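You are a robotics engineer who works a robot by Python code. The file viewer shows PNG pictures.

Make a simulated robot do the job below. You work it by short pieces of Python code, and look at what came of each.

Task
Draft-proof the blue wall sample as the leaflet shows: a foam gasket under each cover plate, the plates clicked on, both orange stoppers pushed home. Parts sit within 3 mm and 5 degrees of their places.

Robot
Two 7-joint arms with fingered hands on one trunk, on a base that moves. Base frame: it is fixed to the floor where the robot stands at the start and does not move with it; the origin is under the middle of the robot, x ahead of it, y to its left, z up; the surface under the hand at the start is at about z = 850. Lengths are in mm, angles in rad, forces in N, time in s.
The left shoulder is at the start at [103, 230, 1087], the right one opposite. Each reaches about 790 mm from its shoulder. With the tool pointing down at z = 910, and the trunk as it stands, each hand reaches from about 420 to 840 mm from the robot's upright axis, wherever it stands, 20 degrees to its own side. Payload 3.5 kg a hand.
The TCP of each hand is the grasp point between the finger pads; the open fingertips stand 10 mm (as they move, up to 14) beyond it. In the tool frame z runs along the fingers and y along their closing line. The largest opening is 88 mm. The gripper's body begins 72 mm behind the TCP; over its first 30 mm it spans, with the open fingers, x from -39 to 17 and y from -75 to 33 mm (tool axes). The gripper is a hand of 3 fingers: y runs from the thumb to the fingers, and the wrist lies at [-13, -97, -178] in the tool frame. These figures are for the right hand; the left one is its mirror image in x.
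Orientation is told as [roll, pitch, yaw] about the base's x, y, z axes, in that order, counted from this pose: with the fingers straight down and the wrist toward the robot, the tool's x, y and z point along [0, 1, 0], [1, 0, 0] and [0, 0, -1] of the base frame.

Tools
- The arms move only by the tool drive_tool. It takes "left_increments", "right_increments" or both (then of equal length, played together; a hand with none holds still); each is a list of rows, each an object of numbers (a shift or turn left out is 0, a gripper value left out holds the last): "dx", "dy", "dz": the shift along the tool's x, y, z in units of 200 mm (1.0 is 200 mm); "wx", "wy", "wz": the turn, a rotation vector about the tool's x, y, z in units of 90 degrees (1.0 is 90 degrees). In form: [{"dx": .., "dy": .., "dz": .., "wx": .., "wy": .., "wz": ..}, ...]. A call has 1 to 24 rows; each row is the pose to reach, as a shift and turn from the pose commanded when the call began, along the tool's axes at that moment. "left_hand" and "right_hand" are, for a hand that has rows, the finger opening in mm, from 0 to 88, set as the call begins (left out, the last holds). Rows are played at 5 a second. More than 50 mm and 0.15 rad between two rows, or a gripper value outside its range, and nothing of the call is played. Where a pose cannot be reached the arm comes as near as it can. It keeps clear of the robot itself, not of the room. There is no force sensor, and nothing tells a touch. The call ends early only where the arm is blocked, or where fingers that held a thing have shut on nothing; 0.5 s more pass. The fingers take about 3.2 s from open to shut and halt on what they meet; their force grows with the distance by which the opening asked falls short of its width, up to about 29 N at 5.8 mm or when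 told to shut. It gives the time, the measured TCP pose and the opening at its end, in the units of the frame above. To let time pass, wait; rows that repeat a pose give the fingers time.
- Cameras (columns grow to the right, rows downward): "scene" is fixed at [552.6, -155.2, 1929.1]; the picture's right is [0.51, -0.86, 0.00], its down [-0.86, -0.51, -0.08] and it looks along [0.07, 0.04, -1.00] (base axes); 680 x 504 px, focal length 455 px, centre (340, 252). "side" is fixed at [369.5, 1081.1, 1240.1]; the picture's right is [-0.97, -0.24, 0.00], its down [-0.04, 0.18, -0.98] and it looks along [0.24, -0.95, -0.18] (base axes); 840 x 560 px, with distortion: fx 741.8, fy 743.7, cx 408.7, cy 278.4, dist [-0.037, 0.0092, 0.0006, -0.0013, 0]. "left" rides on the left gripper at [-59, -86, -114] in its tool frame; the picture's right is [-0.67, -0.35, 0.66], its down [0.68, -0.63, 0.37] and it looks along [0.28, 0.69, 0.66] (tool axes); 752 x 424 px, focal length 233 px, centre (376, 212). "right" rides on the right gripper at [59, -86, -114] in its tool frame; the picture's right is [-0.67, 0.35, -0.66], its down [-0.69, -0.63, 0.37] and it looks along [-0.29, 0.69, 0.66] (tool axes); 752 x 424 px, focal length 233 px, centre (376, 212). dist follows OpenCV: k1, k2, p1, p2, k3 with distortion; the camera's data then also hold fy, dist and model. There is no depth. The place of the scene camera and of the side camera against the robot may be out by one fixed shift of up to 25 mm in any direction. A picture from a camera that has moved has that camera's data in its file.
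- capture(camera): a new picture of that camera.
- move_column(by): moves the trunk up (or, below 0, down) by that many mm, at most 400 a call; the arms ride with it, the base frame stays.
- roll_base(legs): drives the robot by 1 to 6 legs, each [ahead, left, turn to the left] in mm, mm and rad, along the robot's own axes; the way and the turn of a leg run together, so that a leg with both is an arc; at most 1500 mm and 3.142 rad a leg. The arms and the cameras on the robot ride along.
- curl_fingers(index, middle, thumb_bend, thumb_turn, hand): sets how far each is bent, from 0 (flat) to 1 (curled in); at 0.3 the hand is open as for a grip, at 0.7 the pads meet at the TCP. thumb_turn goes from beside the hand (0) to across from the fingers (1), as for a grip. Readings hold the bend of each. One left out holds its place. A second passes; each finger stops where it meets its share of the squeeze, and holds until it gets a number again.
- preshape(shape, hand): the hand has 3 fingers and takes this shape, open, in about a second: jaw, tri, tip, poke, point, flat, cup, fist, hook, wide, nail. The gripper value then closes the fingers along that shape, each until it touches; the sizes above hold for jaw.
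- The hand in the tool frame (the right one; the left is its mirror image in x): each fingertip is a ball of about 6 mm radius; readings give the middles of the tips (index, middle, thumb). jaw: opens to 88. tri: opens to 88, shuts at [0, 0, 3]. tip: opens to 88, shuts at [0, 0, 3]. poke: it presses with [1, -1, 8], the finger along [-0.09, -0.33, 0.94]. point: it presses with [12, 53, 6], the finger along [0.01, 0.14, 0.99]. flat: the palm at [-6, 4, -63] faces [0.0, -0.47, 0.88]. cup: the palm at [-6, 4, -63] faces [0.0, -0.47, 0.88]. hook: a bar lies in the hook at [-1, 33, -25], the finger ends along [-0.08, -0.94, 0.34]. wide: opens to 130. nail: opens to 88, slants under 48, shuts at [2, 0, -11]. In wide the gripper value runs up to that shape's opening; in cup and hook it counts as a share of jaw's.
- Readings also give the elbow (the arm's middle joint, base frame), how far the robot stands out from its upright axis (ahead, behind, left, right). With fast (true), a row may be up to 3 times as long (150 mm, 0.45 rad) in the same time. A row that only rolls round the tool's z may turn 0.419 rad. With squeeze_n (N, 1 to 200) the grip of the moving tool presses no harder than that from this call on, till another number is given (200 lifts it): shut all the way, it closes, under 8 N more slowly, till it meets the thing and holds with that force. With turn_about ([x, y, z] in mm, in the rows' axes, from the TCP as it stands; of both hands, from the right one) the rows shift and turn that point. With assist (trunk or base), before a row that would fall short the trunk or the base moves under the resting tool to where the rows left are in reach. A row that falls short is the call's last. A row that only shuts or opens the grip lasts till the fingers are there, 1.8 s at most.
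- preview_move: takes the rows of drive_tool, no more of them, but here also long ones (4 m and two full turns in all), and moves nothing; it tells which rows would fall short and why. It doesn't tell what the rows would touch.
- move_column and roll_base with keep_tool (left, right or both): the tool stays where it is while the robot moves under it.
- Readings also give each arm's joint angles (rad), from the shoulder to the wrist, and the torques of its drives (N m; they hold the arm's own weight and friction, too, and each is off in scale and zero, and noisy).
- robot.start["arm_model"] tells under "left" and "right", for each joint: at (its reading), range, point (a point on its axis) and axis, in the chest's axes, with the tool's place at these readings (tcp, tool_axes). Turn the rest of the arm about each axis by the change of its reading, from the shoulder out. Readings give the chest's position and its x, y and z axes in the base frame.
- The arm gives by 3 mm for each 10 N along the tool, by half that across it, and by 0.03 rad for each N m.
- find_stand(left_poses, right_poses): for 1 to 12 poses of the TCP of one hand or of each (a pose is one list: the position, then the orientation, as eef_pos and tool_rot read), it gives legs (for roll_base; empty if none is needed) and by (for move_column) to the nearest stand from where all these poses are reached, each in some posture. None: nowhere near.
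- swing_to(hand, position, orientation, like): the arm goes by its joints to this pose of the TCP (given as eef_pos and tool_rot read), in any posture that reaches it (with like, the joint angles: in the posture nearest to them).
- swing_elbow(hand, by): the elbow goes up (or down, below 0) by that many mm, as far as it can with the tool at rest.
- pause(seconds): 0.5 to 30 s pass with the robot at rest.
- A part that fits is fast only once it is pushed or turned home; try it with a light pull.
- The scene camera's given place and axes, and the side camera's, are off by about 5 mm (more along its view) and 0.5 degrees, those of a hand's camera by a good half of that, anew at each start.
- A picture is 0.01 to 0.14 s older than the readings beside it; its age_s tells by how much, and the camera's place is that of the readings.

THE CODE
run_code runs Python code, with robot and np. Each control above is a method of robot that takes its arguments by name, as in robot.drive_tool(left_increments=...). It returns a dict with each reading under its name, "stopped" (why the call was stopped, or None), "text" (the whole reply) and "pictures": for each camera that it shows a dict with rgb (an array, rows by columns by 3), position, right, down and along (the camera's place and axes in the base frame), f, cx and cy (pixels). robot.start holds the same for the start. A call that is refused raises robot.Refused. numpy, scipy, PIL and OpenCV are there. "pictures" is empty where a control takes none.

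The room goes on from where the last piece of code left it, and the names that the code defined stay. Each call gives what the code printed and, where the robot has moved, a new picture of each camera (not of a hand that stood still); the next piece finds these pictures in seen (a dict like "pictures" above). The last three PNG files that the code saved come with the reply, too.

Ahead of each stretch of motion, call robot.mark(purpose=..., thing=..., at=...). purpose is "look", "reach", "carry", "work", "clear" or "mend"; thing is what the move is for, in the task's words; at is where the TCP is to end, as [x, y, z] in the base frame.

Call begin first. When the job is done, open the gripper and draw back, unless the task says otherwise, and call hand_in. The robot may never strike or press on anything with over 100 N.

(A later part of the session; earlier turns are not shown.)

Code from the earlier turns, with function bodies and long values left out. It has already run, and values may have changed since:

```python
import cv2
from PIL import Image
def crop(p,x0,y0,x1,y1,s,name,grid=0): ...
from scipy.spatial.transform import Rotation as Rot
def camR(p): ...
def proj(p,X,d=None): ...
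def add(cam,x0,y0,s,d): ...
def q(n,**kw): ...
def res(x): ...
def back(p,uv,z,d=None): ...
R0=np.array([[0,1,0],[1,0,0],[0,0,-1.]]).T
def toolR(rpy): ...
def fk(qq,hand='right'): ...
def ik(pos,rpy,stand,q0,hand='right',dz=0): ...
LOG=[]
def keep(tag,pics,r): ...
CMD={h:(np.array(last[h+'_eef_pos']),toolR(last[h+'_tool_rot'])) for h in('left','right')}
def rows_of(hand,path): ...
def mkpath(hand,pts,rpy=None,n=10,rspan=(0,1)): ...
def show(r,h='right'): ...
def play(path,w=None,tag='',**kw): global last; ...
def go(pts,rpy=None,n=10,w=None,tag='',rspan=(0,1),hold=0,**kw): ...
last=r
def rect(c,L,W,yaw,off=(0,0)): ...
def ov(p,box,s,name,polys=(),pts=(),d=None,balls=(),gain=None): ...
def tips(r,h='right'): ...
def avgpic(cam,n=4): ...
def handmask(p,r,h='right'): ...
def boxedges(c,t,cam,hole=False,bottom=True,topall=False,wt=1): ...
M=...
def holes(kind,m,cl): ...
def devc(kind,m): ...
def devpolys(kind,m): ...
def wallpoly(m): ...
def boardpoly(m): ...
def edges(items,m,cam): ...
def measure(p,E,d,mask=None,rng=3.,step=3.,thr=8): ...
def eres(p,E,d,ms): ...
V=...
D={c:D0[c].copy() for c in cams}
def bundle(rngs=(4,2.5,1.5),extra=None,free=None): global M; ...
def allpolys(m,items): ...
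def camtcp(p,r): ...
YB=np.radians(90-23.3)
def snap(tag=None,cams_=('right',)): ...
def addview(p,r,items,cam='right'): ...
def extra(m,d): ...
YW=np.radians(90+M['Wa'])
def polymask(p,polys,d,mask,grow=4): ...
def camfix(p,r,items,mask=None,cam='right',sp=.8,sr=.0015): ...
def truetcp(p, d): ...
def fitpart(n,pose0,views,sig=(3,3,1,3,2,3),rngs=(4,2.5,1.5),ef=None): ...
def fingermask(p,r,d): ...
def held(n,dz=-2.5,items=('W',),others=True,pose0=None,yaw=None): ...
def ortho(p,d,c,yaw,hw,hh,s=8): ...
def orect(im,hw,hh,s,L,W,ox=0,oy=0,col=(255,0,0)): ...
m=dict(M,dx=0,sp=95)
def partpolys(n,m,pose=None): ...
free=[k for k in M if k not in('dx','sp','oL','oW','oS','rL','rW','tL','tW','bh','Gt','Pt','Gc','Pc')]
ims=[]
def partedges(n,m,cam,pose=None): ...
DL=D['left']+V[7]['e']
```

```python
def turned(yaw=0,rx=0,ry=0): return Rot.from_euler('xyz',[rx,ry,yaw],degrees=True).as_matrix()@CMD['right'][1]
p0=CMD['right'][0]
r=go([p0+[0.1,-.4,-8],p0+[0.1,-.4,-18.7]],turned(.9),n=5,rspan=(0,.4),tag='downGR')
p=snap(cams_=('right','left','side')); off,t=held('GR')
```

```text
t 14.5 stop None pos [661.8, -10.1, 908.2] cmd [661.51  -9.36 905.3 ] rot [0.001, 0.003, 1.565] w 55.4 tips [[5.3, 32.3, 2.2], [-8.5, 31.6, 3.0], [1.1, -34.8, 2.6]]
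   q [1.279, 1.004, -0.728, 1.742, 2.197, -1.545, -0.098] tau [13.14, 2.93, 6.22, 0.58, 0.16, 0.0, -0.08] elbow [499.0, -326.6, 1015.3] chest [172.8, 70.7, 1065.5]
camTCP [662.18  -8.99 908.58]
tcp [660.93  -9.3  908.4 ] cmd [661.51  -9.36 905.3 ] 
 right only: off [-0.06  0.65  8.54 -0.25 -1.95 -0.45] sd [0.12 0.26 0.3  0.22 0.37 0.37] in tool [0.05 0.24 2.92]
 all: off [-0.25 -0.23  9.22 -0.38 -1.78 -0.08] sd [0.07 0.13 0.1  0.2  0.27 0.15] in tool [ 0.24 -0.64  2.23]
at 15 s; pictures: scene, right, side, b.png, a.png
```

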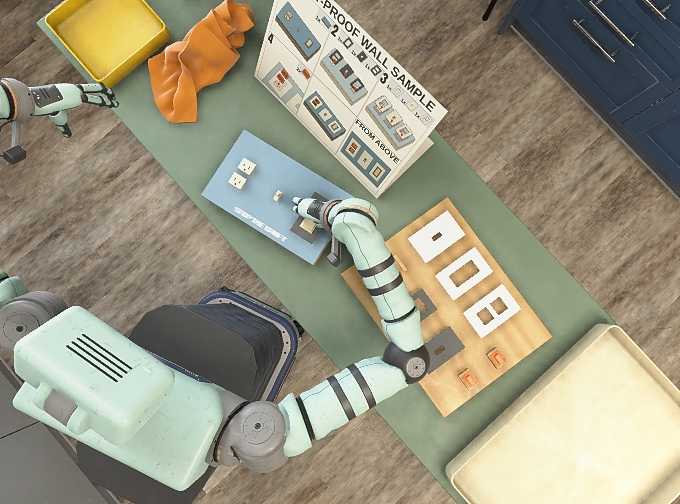

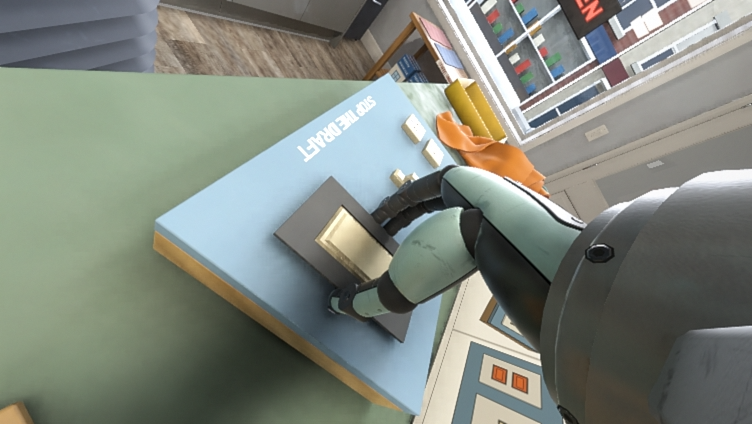

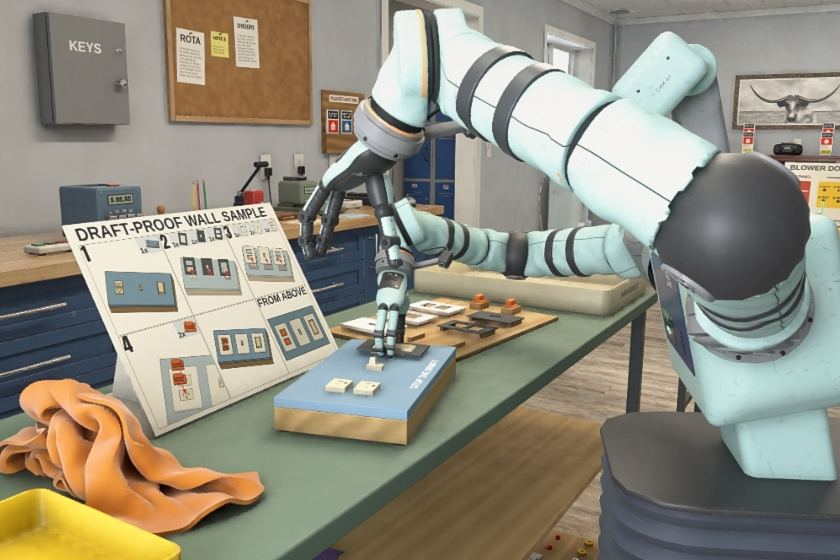

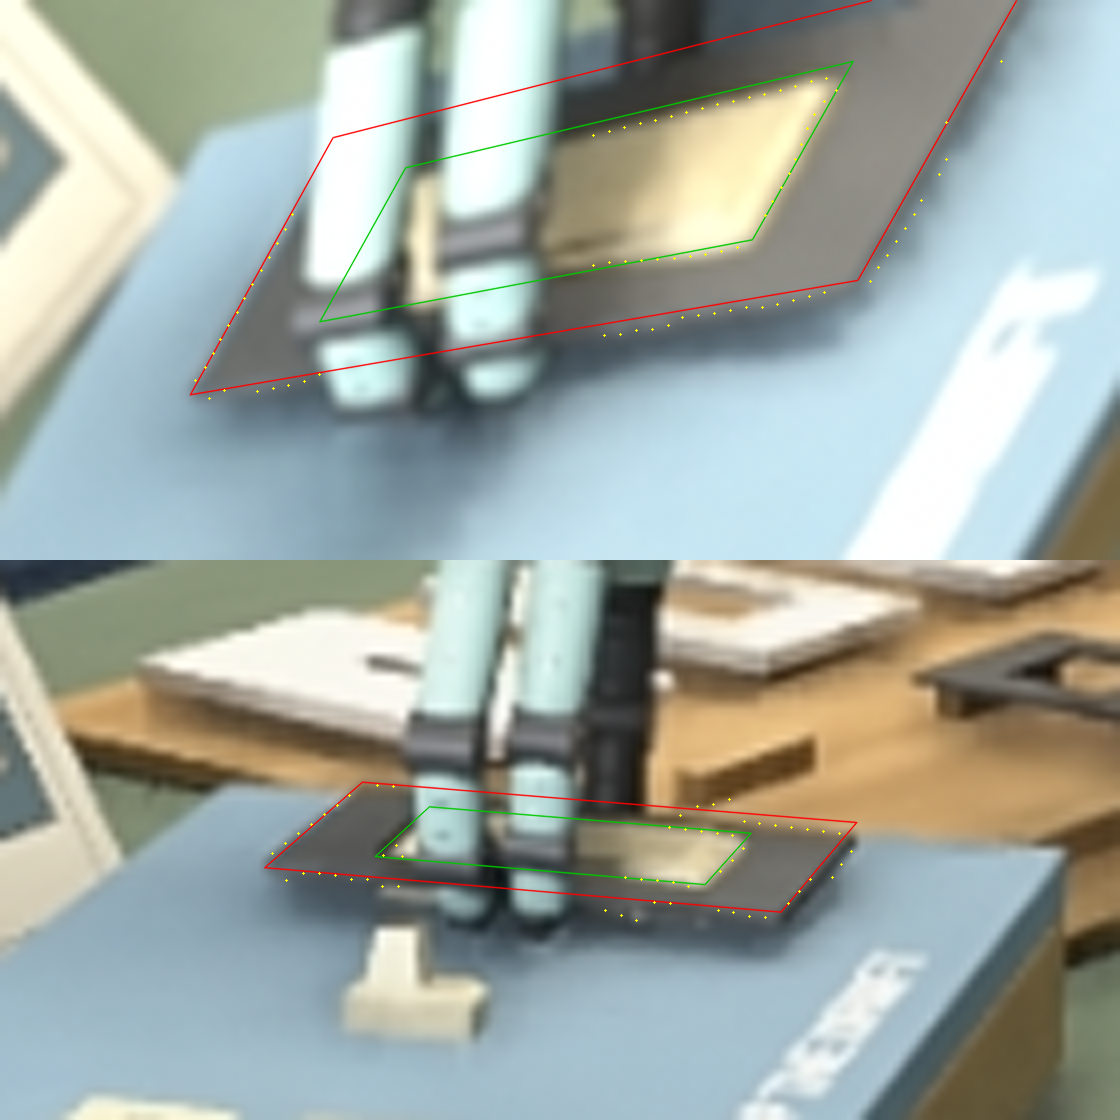

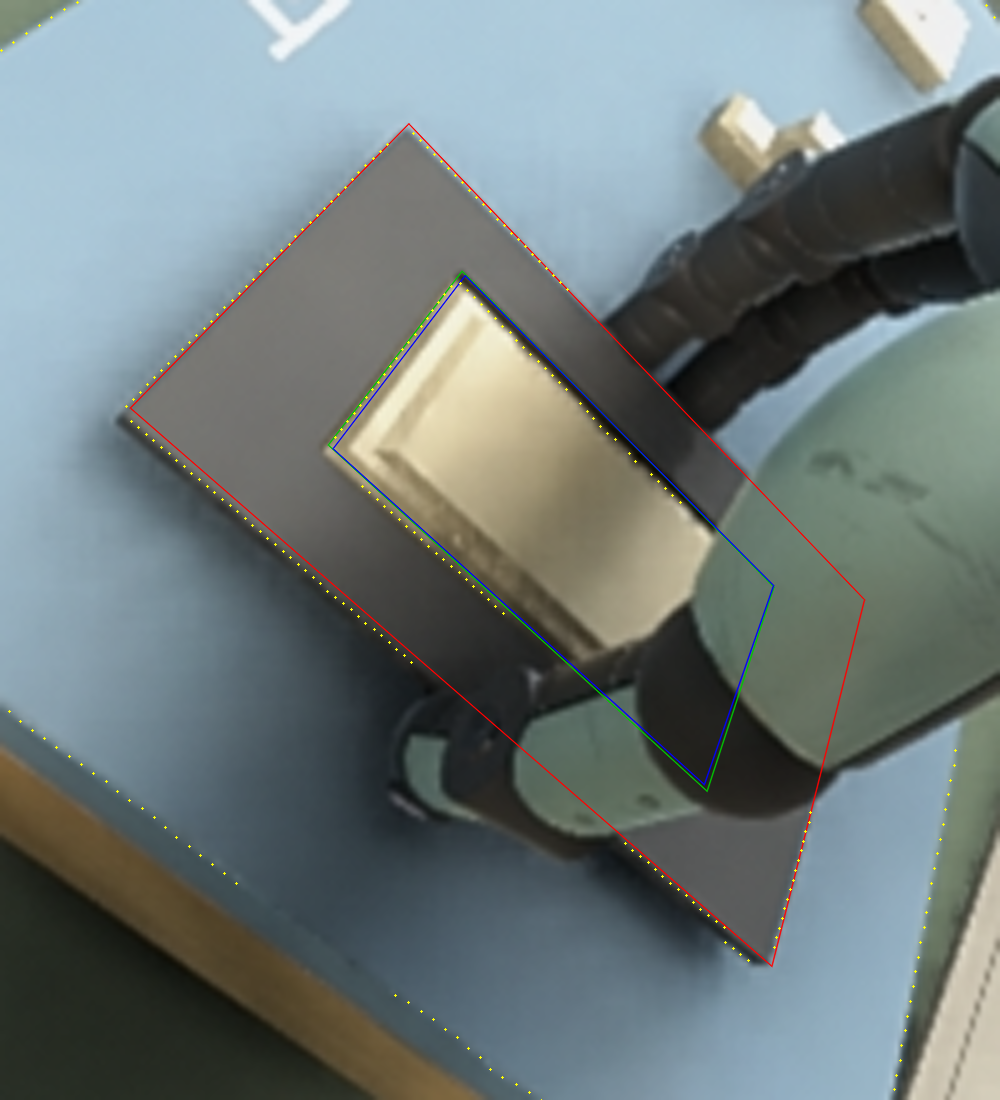

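```python
robot.mark(purpose='clear',thing='foam gasket for the rocker switch',at=[661,-10,935])
p0=CMD['right'][0]
r=play([(p0+[0,0,1],CMD['right'][1])]*3,w=71,tag='relGR')
p=snap(cams_=('right',)); ov(p,(250,150,450,370),5,'b.png')
g=np.array([M['GTx'],M['GTy'],0])
robot.mark(purpose='reach',thing='foam gasket for the toggle switch',at=[float(g[0]),float(g[1]),874])
r=go([p0+[0,0,28],[630,-130,950],g+[8,25,925],g+[0.3,0.6,893]],[0,0,YB],n=16,rspan=(.15,.85),tag='overGT')
p=snap(cams_=('right','left','side','scene'))
crop(LOG[-1]['pics']['left'],480,0,680,110,6,'a.png')
```

```text
t 15.6 stop None pos [660.6, -8.7, 908.3] cmd [661.51  -9.36 906.3 ] rot [0.001, 0.003, 1.567] w 72.0 tips [[4.7, 43.4, 3.4], [-9.0, 42.1, 3.5], [0.6, -42.0, 2.7]]
   q [1.281, 1.004, -0.73, 1.744, 2.197, -1.545, -0.096] tau [15.17, 3.47, 7.47, 0.65, 0.14, 0.13, -0.01] elbow [499.3, -327.4, 1016.1] chest [173.1, 70.9, 1065.3]
camTCP [660.71  -8.37 907.98]
t 20.2 stop None pos [549.9, -406.4, 894.5] cmd [ 552.56 -404.91  893.  ] rot [-0.001, 0.004, 1.165] w 71.7 tips [[5.6, 41.6, 3.5], [-9.0, 42.1, 3.5], [0.6, -42.0, 2.7]]
   q [1.923, 2.143, -1.997, 1.677, 2.859, -1.363, -1.089] tau [4.12, -0.95, 8.27, -1.06, 0.4, 0.04, 0.02] elbow [248.1, -450.4, 1145.4] chest [171.8, 68.5, 1066.1]
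camTCP [ 550.88 -406.74  897.12]
at 20 s; pictures: scene, right, side, b.png, a.png
```

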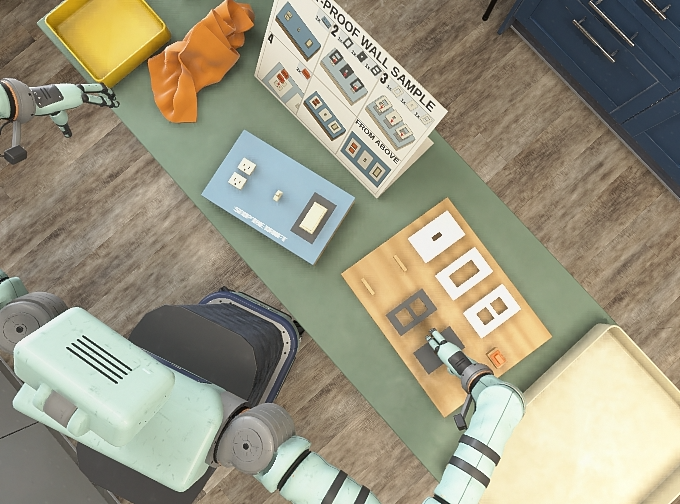

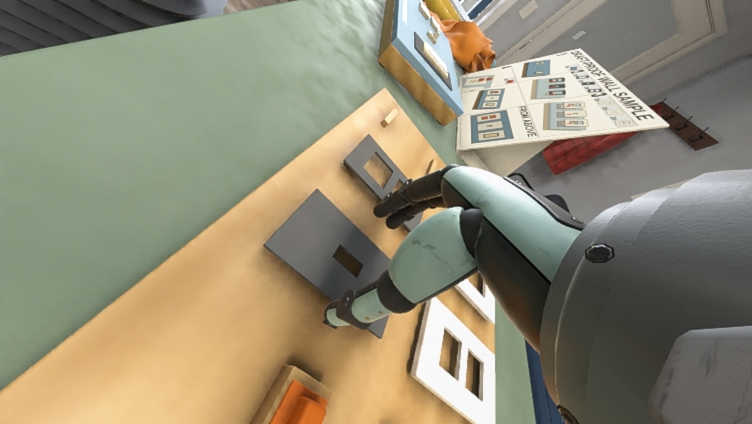

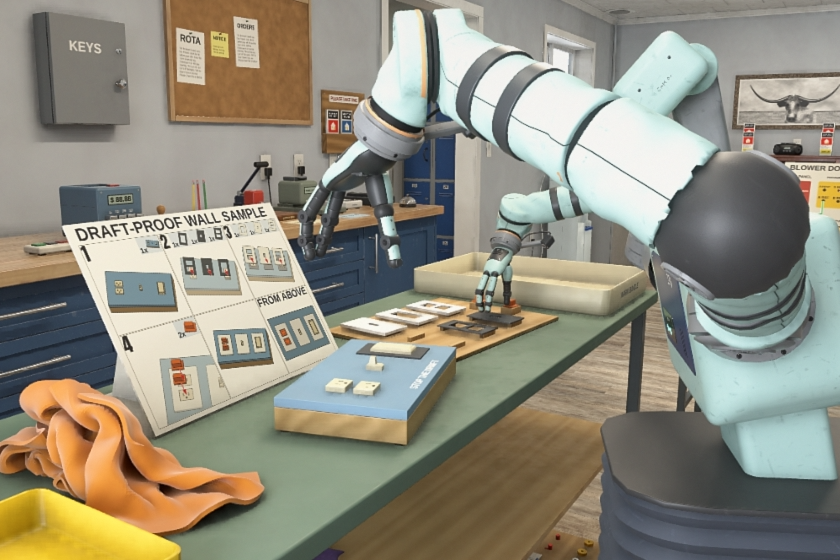

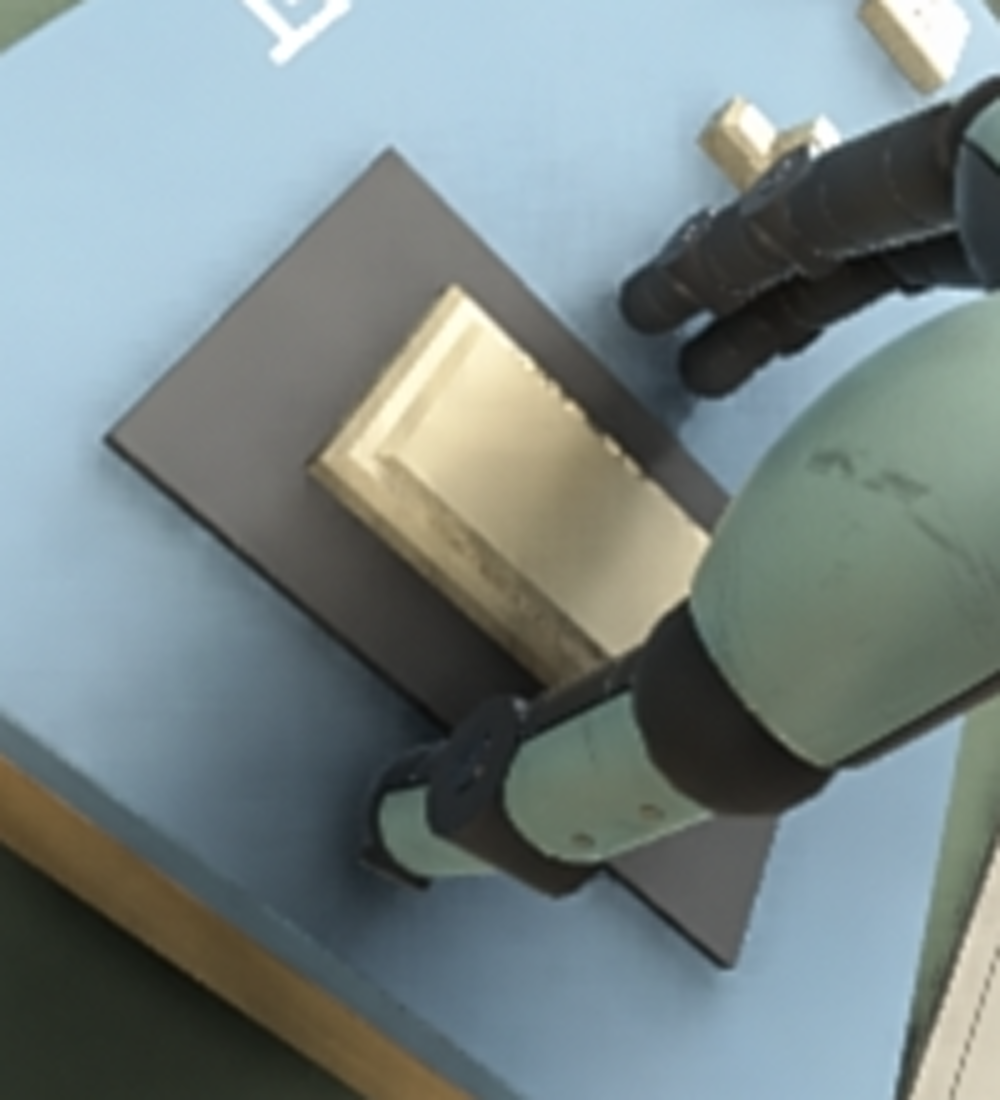

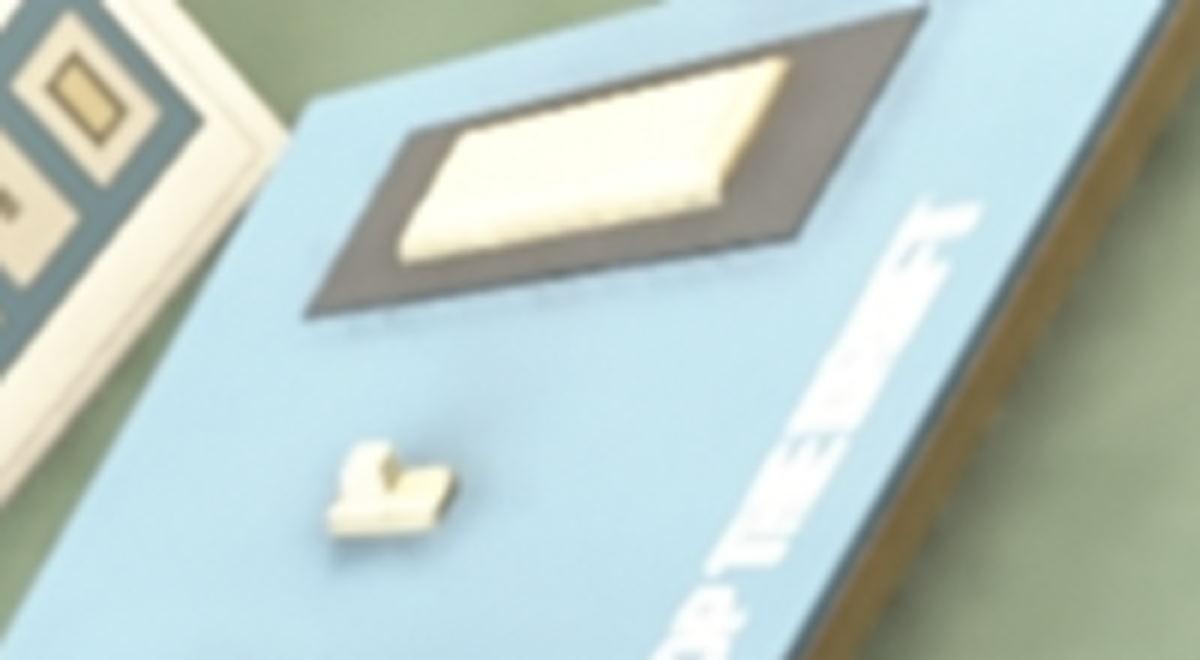

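```python
def where(items,mask=None):
    p=LOG[-1]['pics']['right']; d,ms=camfix(p,last,items,mask); t,T=truetcp(p,d); print('true tcp',t,'cmd',CMD['right'][0],'rpy',Rot.from_matrix(T@R0.T).as_euler('xyz',degrees=True)); return t,T,d
t,T,d=where(['B','GT','GD','PD','W'])
addview(p,last,['B','GT','GD','PD','W'])
tgt=np.array([M['GTx'],M['GTy'],873.5])+T@[0,.7,0]
path=mkpath('right',[CMD['right'][0]+tgt-t],None,3)
print(robot.preview_move(right_increments=rows_of('right',path))['text'])
r=play(path,tag='atGT'); p=snap(); t,T,d=where(['B','GT','GD','PD']); print(t-tgt)
if np.abs(t-tgt).max()<1.3:
    r=play([CMD['right']],w=0,squeeze_n=7,tag='gripGT'); p=snap()
ov(p,(220,130,500,400),4,'a.png',allpolys(M,['GT']),d=D['right'])
```

```text
true tcp [ 551.08 -406.83  895.9 ] cmd [ 552.56 -404.91  893.  ] rpy [ 0.06  0.16 66.79]
every row is in reach
right fingertips at the last pose, as now bent (base frame): [[566.0, -364.0, 868.0], [579.0, -369.0, 869.0], [537.0, -442.0, 869.0]]
t 21.1 stop None pos [554.1, -403.7, 871.7] cmd [ 554.02 -402.94  870.6 ] rot [0.001, 0.004, 1.165] w 71.7 tips [[5.6, 41.6, 3.5], [-9.0, 42.1, 3.5], [0.6, -42.0, 2.7]]
   q [1.902, 2.11, -2.056, 1.677, 2.862, -1.276, -1.171] tau [4.39, 0.08, 7.99, -0.98, 0.33, 0.05, 0.03] elbow [256.4, -452.6, 1148.2] chest [172.0, 68.5, 1066.1]
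camTCP [ 554.07 -405.05  873.9 ]
true tcp [ 553.85 -403.72  872.95] cmd [ 554.02 -402.94  870.6 ] rpy [ 0.07  0.15 66.83]
[ 1.31  1.14 -0.55]
at 21 s; pictures: scene, right, side, a.png
```

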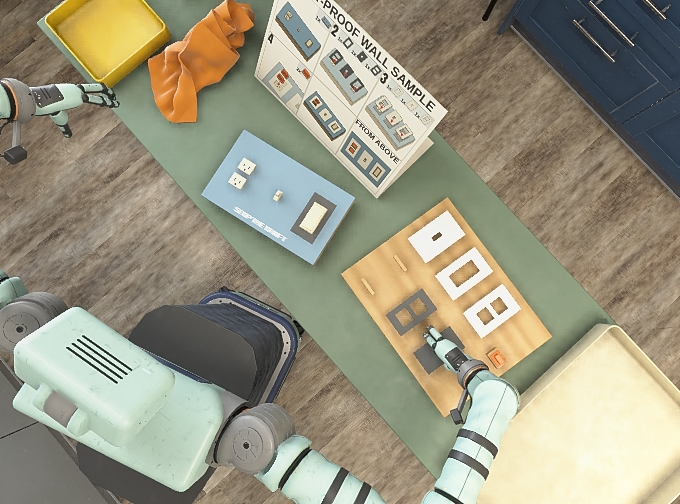

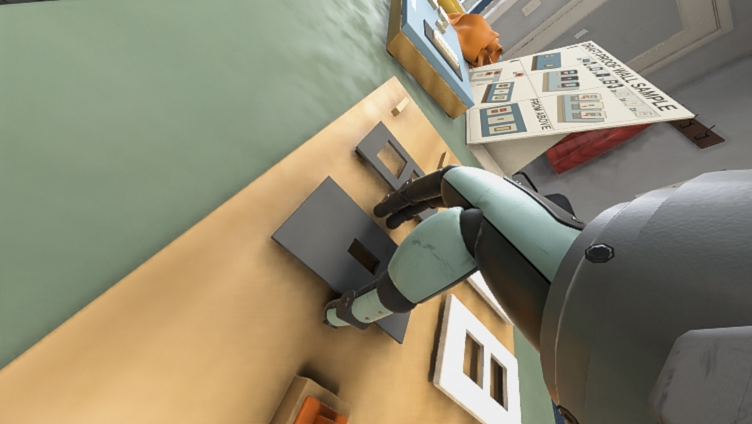

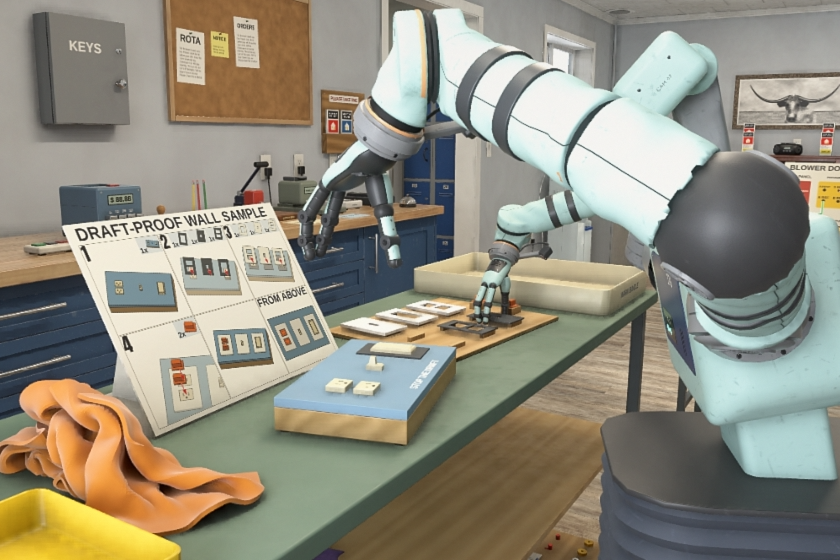

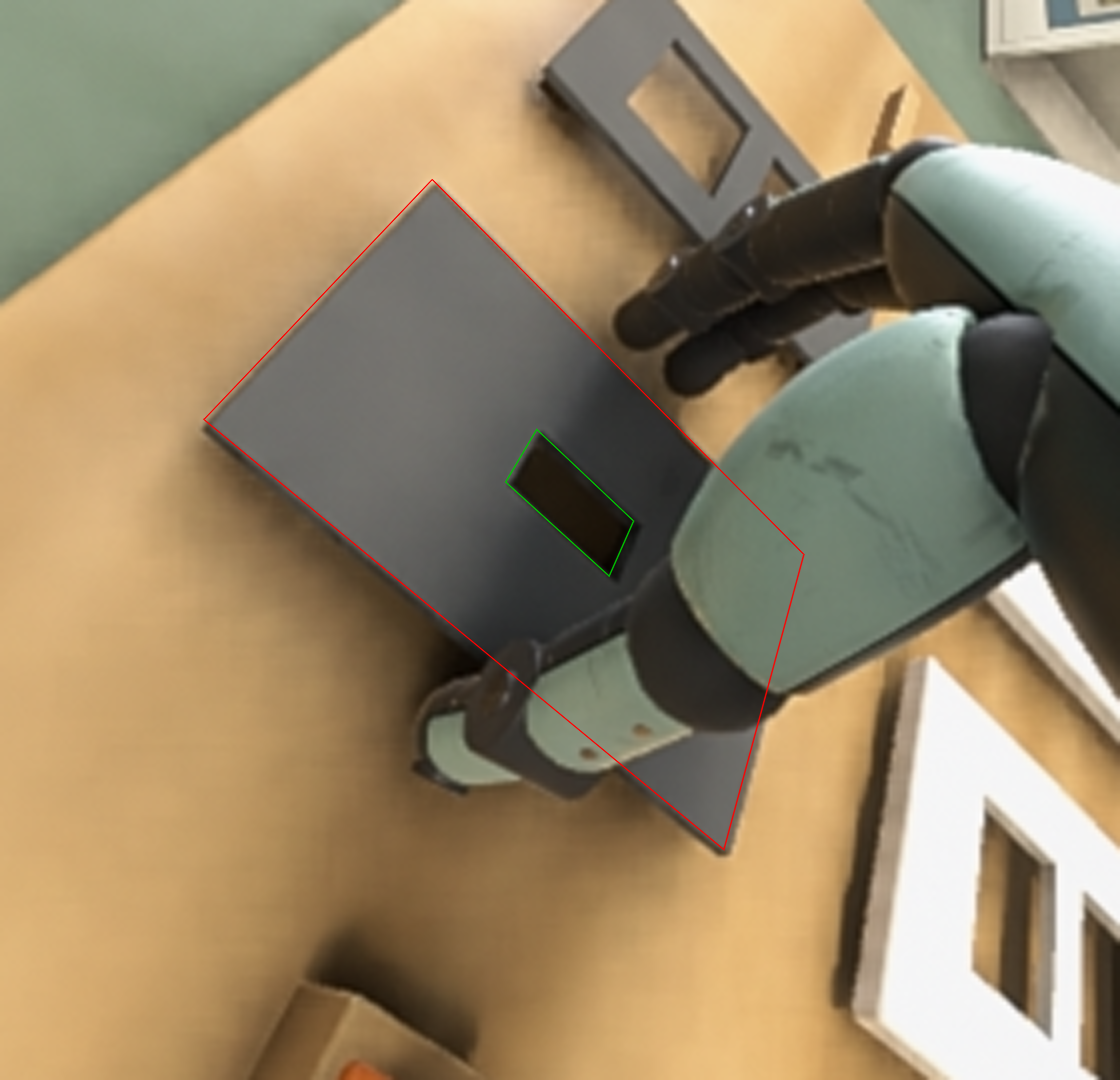

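```python
def held(n,dz=-2.7,items=('W',),pose0=None,extra_items=(),sig=(3,3,1,3,2,3)):
    pics=LOG[-1]['pics']; p=pics['right']; r=last
    t=camtcp(p,r); Rt=toolR(r['right_tool_rot'])
    g=np.r_[t+Rt@[0,-.6,0]+[0,0,dz],np.degrees(r['right_tool_rot'][2])-90,0,0]
    hm=handmask(p,r); d,ms=camfix(p,r,items,polymask(p,partpolys(n,M,g)[:1],D['right'],hm))
    t,T=truetcp(p,d); g[:3]=t+T@[0,-.6,0]+[0,0,dz]
    if pose0 is not None: g=np.array(pose0,float)
    c=devc(n[1],M); ref=np.r_[c,M['Wa'],0,0]
    x,sd,mss=fitpart(n,g,[(p,d,hm)],sig); print('tcp',t,'cmd',CMD['right'][0],'\n right only: off',x-ref,'in tool',T.T@(x[:3]-t)); x1=x
    pL=dict(V[7]['p'],rgb=pics['left']['rgb']); fm=fingermask(pL,r,DL)
    dl,_=camfix(pL,r,['W'],polymask(pL,partpolys(n,M,x)[:1],DL,fm,2),cam='left',sp=2,sr=.003)
    vs=[(p,d,hm),(pL,dl,fm),(pics['side'],D['side'],fingermask(pics['side'],r,D['side']))]
    x,sd,mss=fitpart(n,x,vs,sig,rngs=(2,1.5)); print(' all: off',x-ref,'in tool',T.T@(x[:3]-t))
    ims=[]
    for (pp,dd,_),m_ in zip(vs[1:],mss[1:]):
        u=proj(pp,x[:3],dd)[0].astype(int); y0=max(u[1]-36,0); ims.append(ov(pp,(u[0]-66,y0,u[0]+66,y0+73),6,None,partpolys(n,M,x),m_[:,2:4],dd))
    a=ov(p,(250,150,450,369),4,None,partpolys(n,M,x),np.r_[ms[:,2:4],mss[0][:,2:4]],d)
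    Image.fromarray(np.hstack([a,np.vstack(ims)])).save('a.png')
    return (2*x+x1)/3-ref,t
r=play([CMD['right']],w=0,squeeze_n=7,tag='gripGT')
assert 52<r['right_gripper_width']<60
c=devc('T',M)
robot.mark(purpose='carry',thing='foam gasket for the toggle switch',at=[float(c[0]),float(c[1]),908])
p0=CMD['right'][0]
r=go([p0+[0,0,20],[590,-290,935],[c[0]-5,c[1]-40,947],[c[0]+.3,c[1]+.6,931]],[0,0,YW+.014],n=19,rspan=(.15,.9),tag='hoverGT')
p=snap(cams_=('right','left','side')); off,t=held('GT')
```

```text
t 22.8 stop None pos [554.1, -403.6, 872.1] cmd [ 554.02 -402.94  870.6 ] rot [-0.001, 0.004, 1.165] w 55.6 tips [[4.5, 32.4, 4.0], [-9.8, 32.9, 4.1], [-0.6, -34.9, 2.6]]
   q [1.902, 2.11, -2.054, 1.679, 2.862, -1.276, -1.171] tau [4.54, -0.42, 7.58, -1.02, 0.39, 0.04, -0.01] elbow [256.4, -452.6, 1148.2] chest [171.9, 68.6, 1066.1]
t 27.6 stop None pos [662.3, 85.8, 930.3] cmd [663.02  85.86 931.  ] rot [0.001, 0.007, 1.565] w 55.5 tips [[4.5, 32.4, 4.0], [-9.8, 32.9, 4.1], [-0.6, -34.9, 2.6]]
   q [2.039, 0.951, -1.696, 1.644, 2.51, -0.888, -0.407] tau [16.94, 2.56, 8.23, -1.38, 0.26, 0.15, -0.03] elbow [522.7, -249.4, 1175.7] chest [174.1, 71.2, 1066.0]
camTCP [661.98  87.06 932.34]
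tcp [661.14  86.34 931.74] cmd [663.02  85.86 931.  ] 
 right only: off [-2.16  1.09 31.38  0.12  0.08  0.6 ] in tool [0.58 0.03 3.42]
 all: off [-2.2   0.8  31.73  0.4  -0.33  1.24] in tool [ 0.62 -0.26  3.07]
at 28 s; pictures: scene, right, side, a.png
```

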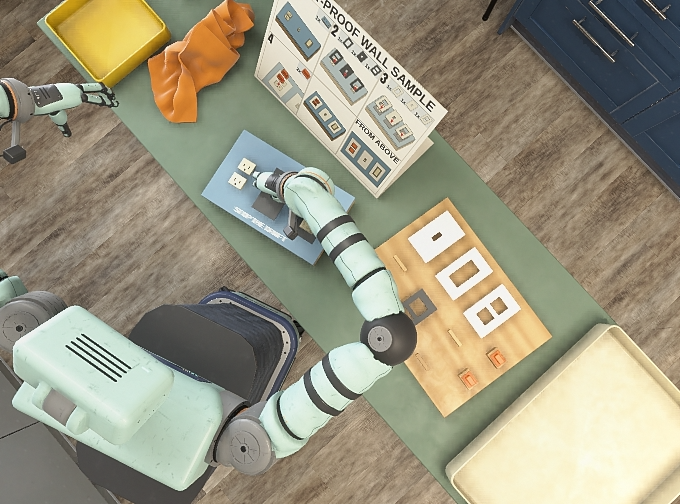

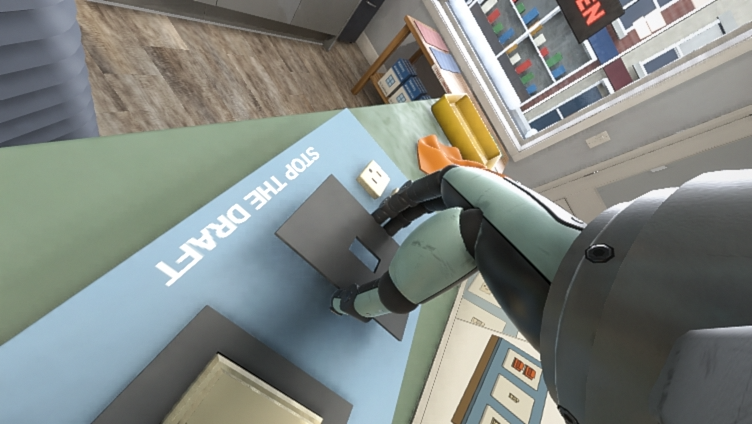

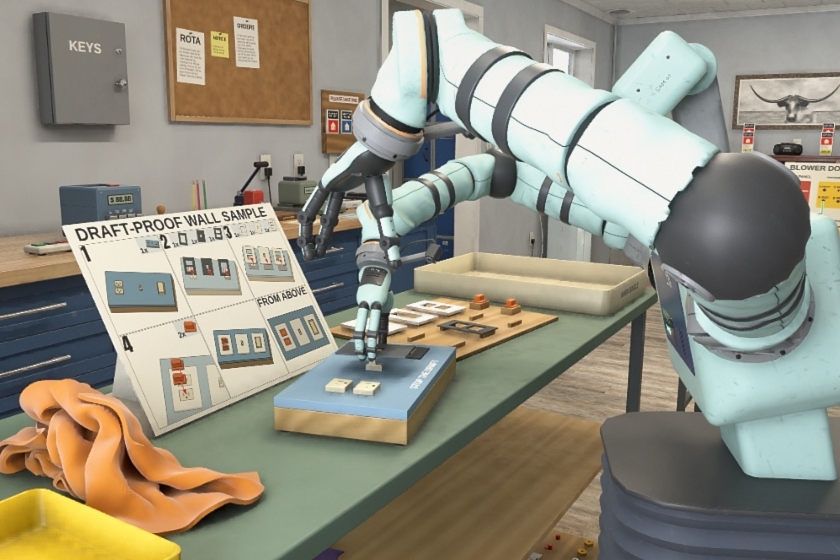

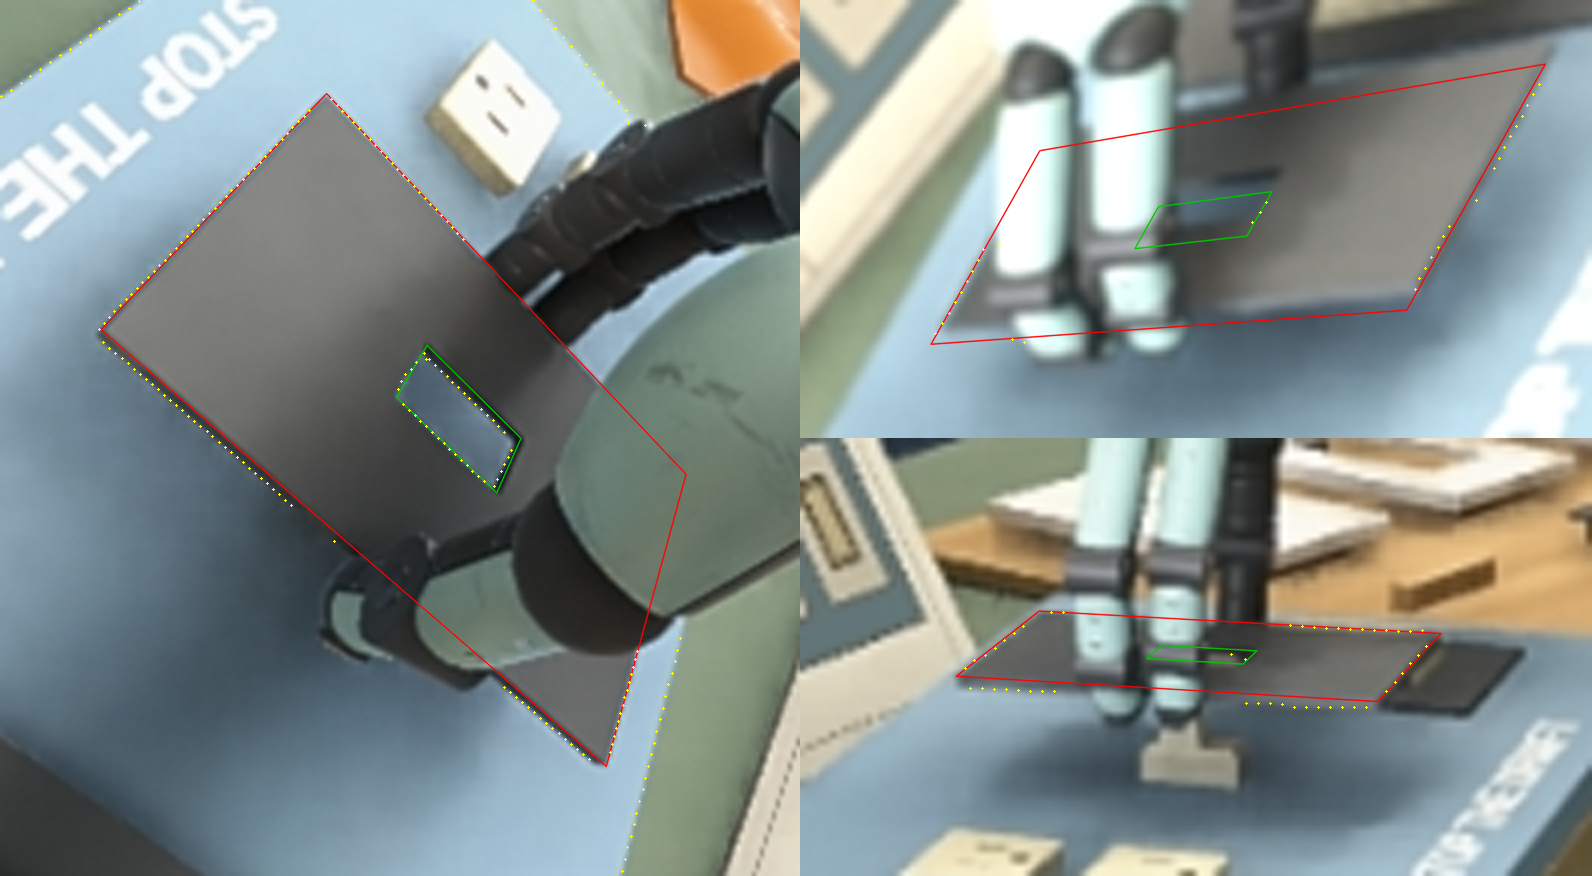

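```python
print(last['left_eef_pos'],LOG[-1]['pics']['left']['position'],V[7]['p']['position'])
def leftfix(pL,r,polys=()):
    fm=fingermask(pL,r,D['left']); dl,ms=camfix(pL,r,['W'],polymask(pL,polys,D['left'],fm,2),cam='left',sp=1,sr=.002); return dl,fm
def held(n,dz=-2.7,items=('W',),pose0=None,sig=(3,3,1,3,2,3)):
    pics=LOG[-1]['pics']; p=pics['right']; r=last
    t=camtcp(p,r); Rt=toolR(r['right_tool_rot'])
    g=np.r_[t+Rt@[0,-.6,0]+[0,0,dz],np.degrees(r['right_tool_rot'][2])-90,0,0]
    hm=handmask(p,r); d,ms=camfix(p,r,items,polymask(p,partpolys(n,M,g)[:1],D['right'],hm))
    t,T=truetcp(p,d); g[:3]=t+T@[0,-.6,0]+[0,0,dz]
    if pose0 is not None: g=np.array(pose0,float)
    c=devc(n[1],M); ref=np.r_[c,M['Wa'],0,0]
    x,sd,mss=fitpart(n,g,[(p,d,hm)],sig); print('tcp',t,'cmd',CMD['right'][0],'\n right only: off',x-ref,'in tool',T.T@(x[:3]-t)); x1=x
    pL=pics['left']; dl,fm=leftfix(pL,r,partpolys(n,M,x)[:1])
    vs=[(p,d,hm),(pL,dl,fm),(pics['side'],D['side'],fingermask(pics['side'],r,D['side']))]
    x,sd,mss=fitpart(n,x,vs,sig,rngs=(2,1.5)); print(' all: off',x-ref,'in tool',T.T@(x[:3]-t))
    ims=[]
    for (pp,dd,_),m_ in zip(vs[1:],mss[1:]):
        u=proj(pp,x[:3],dd)[0].astype(int); y0=max(u[1]-36,0); ims.append(ov(pp,(u[0]-66,y0,u[0]+66,y0+73),6,None,partpolys(n,M,x),m_[:,2:4],dd))
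    a=ov(p,(250,150,450,369),4,None,partpolys(n,M,x)+slots(),np.r_[ms[:,2:4],mss[0][:,2:4]],d)
    Image.fromarray(np.hstack([a,np.vstack(ims)])).save('a.png')
    return (2*x+x1)/3-ref,t
def slots(): return [rect(devc('D',M)+[0,0,9],7,2,np.radians(M['Wa']),(o,s_)) for o in(19.5,-19.5) for s_ in(6.35,-6.35)]
off,t=held('GT')
```

```text
[588.9, 401.5, 1115.3] [ 487.5  381.1 1229.1] [ 487.8  379.5 1228.6]
tcp [661.14  86.34 931.74] cmd [663.02  85.86 931.  ] 
 right only: off [-2.16  1.09 31.38  0.12  0.08  0.6 ] in tool [0.58 0.03 3.42]
 all: off [-2.2   0.8  31.73  0.4  -0.33  1.24] in tool [ 0.62 -0.27  3.07]
at 28 s; pictures: a.png
```

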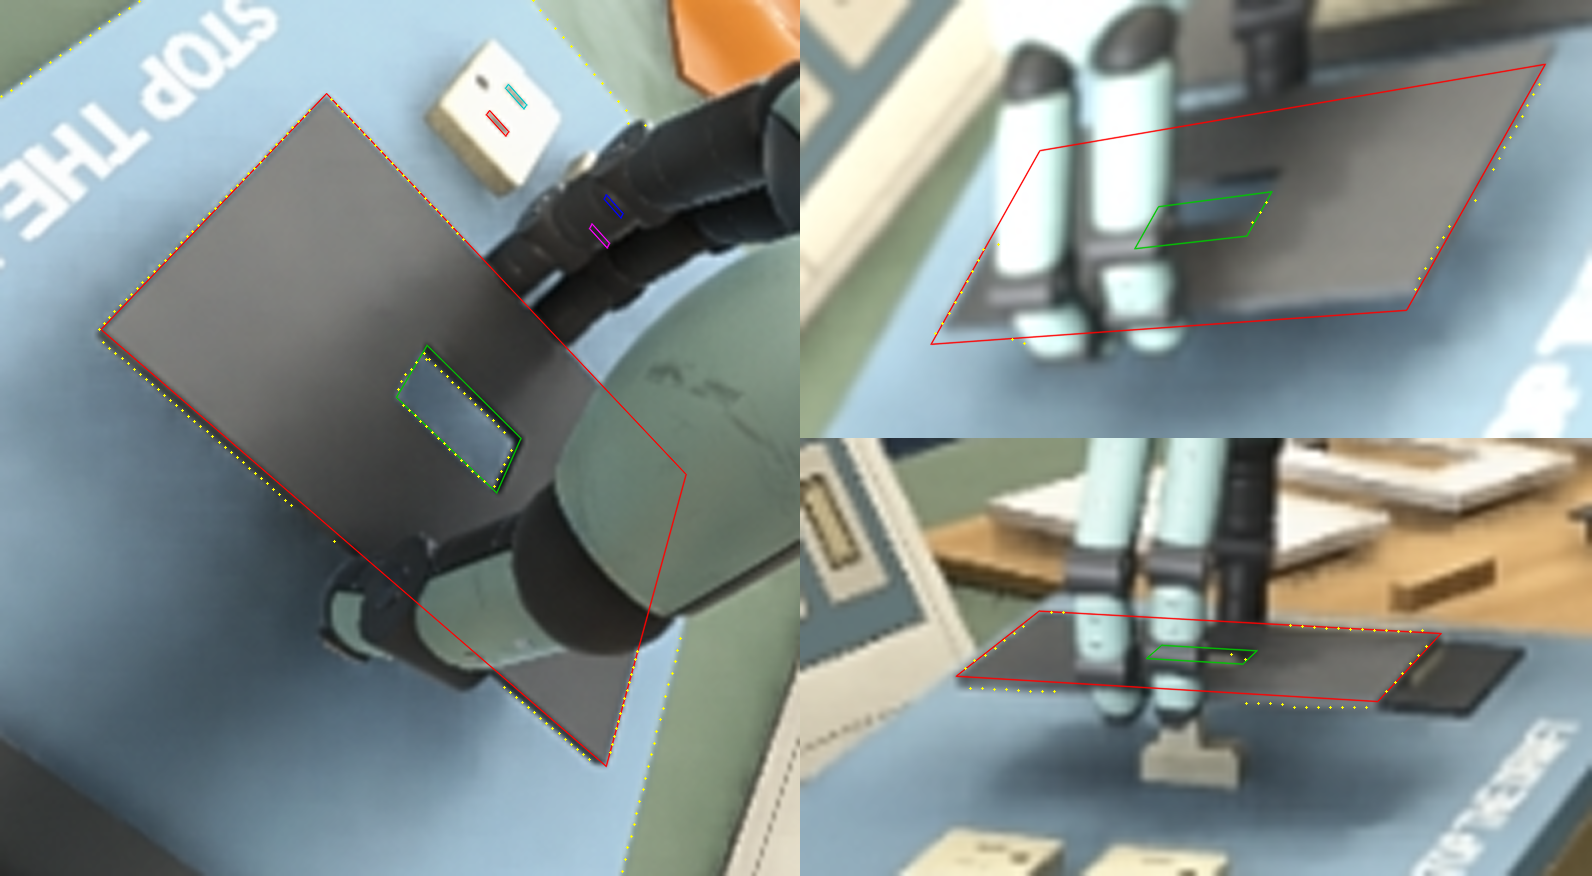

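```python
M['Wt']=11.5
def edges(items,m,cam):
    E=[]
    for it in items:
        if it=='B': E+=boxedges(boardpoly(m),6,cam,bottom=False,wt=.7)
        elif it=='W': E+=boxedges(wallpoly(m),m['Wt'],cam,bottom=False,topall=True)
        elif it=='W2': E+=boxedges(wallpoly(m),m['Wt'],cam,bottom=True)
        else: E+=partedges(it,m,cam)
    return E
for v in V:
    if v['cam'] in('left','side'): v['items']=['W2' if i=='W' else i for i in v['items']]
addview(LOG[-1]['pics']['right'],last,['W']); V[-1]['mask']=polymask(V[-1]['p'],[rect(t-[0,0,3],104,59,0)],D['right'],V[-1]['mask'])
free.append('Wt'); bundle((2,1.5),extra,free)
def leftfix(pL,r,polys=()):
    fm=fingermask(pL,r,D['left']); dl,ms=camfix(pL,r,['W2'],polymask(pL,polys,D['left'],fm,2),cam='left',sp=1,sr=.002); return dl,fm
off,t=held('GT')
```

```text
rng 2 rms 0.37 4761
rng 1.5 rms 0.347 4793
{'Bx': (648.85, 0.47), 'By': (-370.72, 0.41), 'Bz': (858.28, 0.66), 'Ba': (-23.37, 0.06), 'BL': (309.5, 0.41), 'BW': (399.47, 0.44), 'Wx': (663.28, 0.39), 'Wy': (85.97, 0.43), 'Wz': (897.08, 0.62), 'Wa': (-1.14, 0.06), 'WL': (180.12, 0.21), 'WW': (301.53, 0.36), 'Gz': (870.31, 0.62), 'GL': (103.86, 0.21), 'GW': (58.87, 0.1), 'Pz': (870.52, 0.64), 'PL': (114.46, 0.23), 'PW': (70.47, 0.15), 'GRx': (635.3, 0.38), 'GRy': (-212.49, 0.35), 'GRa': (-23.27, 0.1), 'GDx': (593.79, 0.4), 'GDy': (-308.85, 0.34), 'GDa': (-23.29, 0.07), 'GTx': (552.1, 0.45), 'GTy': (-405.27, 0.37), 'GTa': (-23.28, 0.16), 'PTx': (773.5, 0.48), 'PTy': (-272.06, 0.43), 'PTa': (-23.39, 0.13), 'PRx': (731.93, 0.5), 'PRy': (-368.43, 0.43), 'PRa': (-23.34, 0.14), 'PDx': (690.19, 0.54), 'PDy': (-464.86, 0.45), 'PDa': (-23.37, 0.15), 'GRhL': (66.85, 0.26), 'GRhW': (34.0, 0.14), 'GDhL': (28.97, 0.25), 'GDhW': (34.23, 0.11), 'GThL': (24.48, 0.38), 'GThW': (11.53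, 0.23), 'PRhL': (64.91, 0.44), 'PRhW': (32.4, 0.27), 'PDhL': (27.06, 0.31), 'PDhW': (32.33, 0.27), 'PThL': (22.2, 0.5), 'PThW': (10.17, 0.23), 'Wt': (10.09, 0.49)}
scene [-5.5  -1.01 15.23] [-0.48  0.22  0.01] [2.26 2.74 1.05]
side [ 5.48 14.1   8.24] [-0.02  0.1   0.39] [1.79 1.3  3.31]
left [-1.13  0.02 -2.1 ] [ 0.12 -0.06  0.02] [0.69 0.55 0.72]
right [-1.4   0.53 -0.48] [ 0.04 -0.21  0.13] [0.36 0.32 0.57]
scene [-0.   -0.    0.01] [-0.01  0.    0.  ] 688
side [0.   0.01 0.01] [-0.    0.    0.01] 296
right [-0.37  0.   -0.07] [0.04 0.07 0.01] 395
left [0.39 0.25 0.29] [ 0.05 -0.06 -0.05] 314
right [-0.39 -0.    0.37] [ 0.02 -0.01 -0.01] 493
left [-0.33 -0.11 -0.45] [-0.03  0.03  0.03] 303
right [ 0.6  -0.39 -0.8 ] [ 0.   -0.1  -0.03] 579
left [-0.1  -0.14  0.08] [-0.01  0.03  0.02] 108
right [-0.03  0.59  0.04] [0.01 0.05 0.03] 531
right [ 0.8  -0.41 -0.36] [-0.05 -0.07  0.02] 249
right [-0.33  0.41  0.66] [-0.02  0.03 -0.  ] 477
right [-0.4  -0.07  0.03] [ 0.01  0.03 -0.02] 209
tcp [661.67  87.08 932.16] cmd [663.02  85.86 931.  ] 
 right only: off [-2.15  1.01 31.64  0.14  0.11  0.73] in tool [ 0.55 -0.07  3.44]
 all: off [-2.43  0.42 32.34  0.58 -0.55  1.61] in tool [ 0.82 -0.67  2.74]
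at 28 s; pictures: a.png
```

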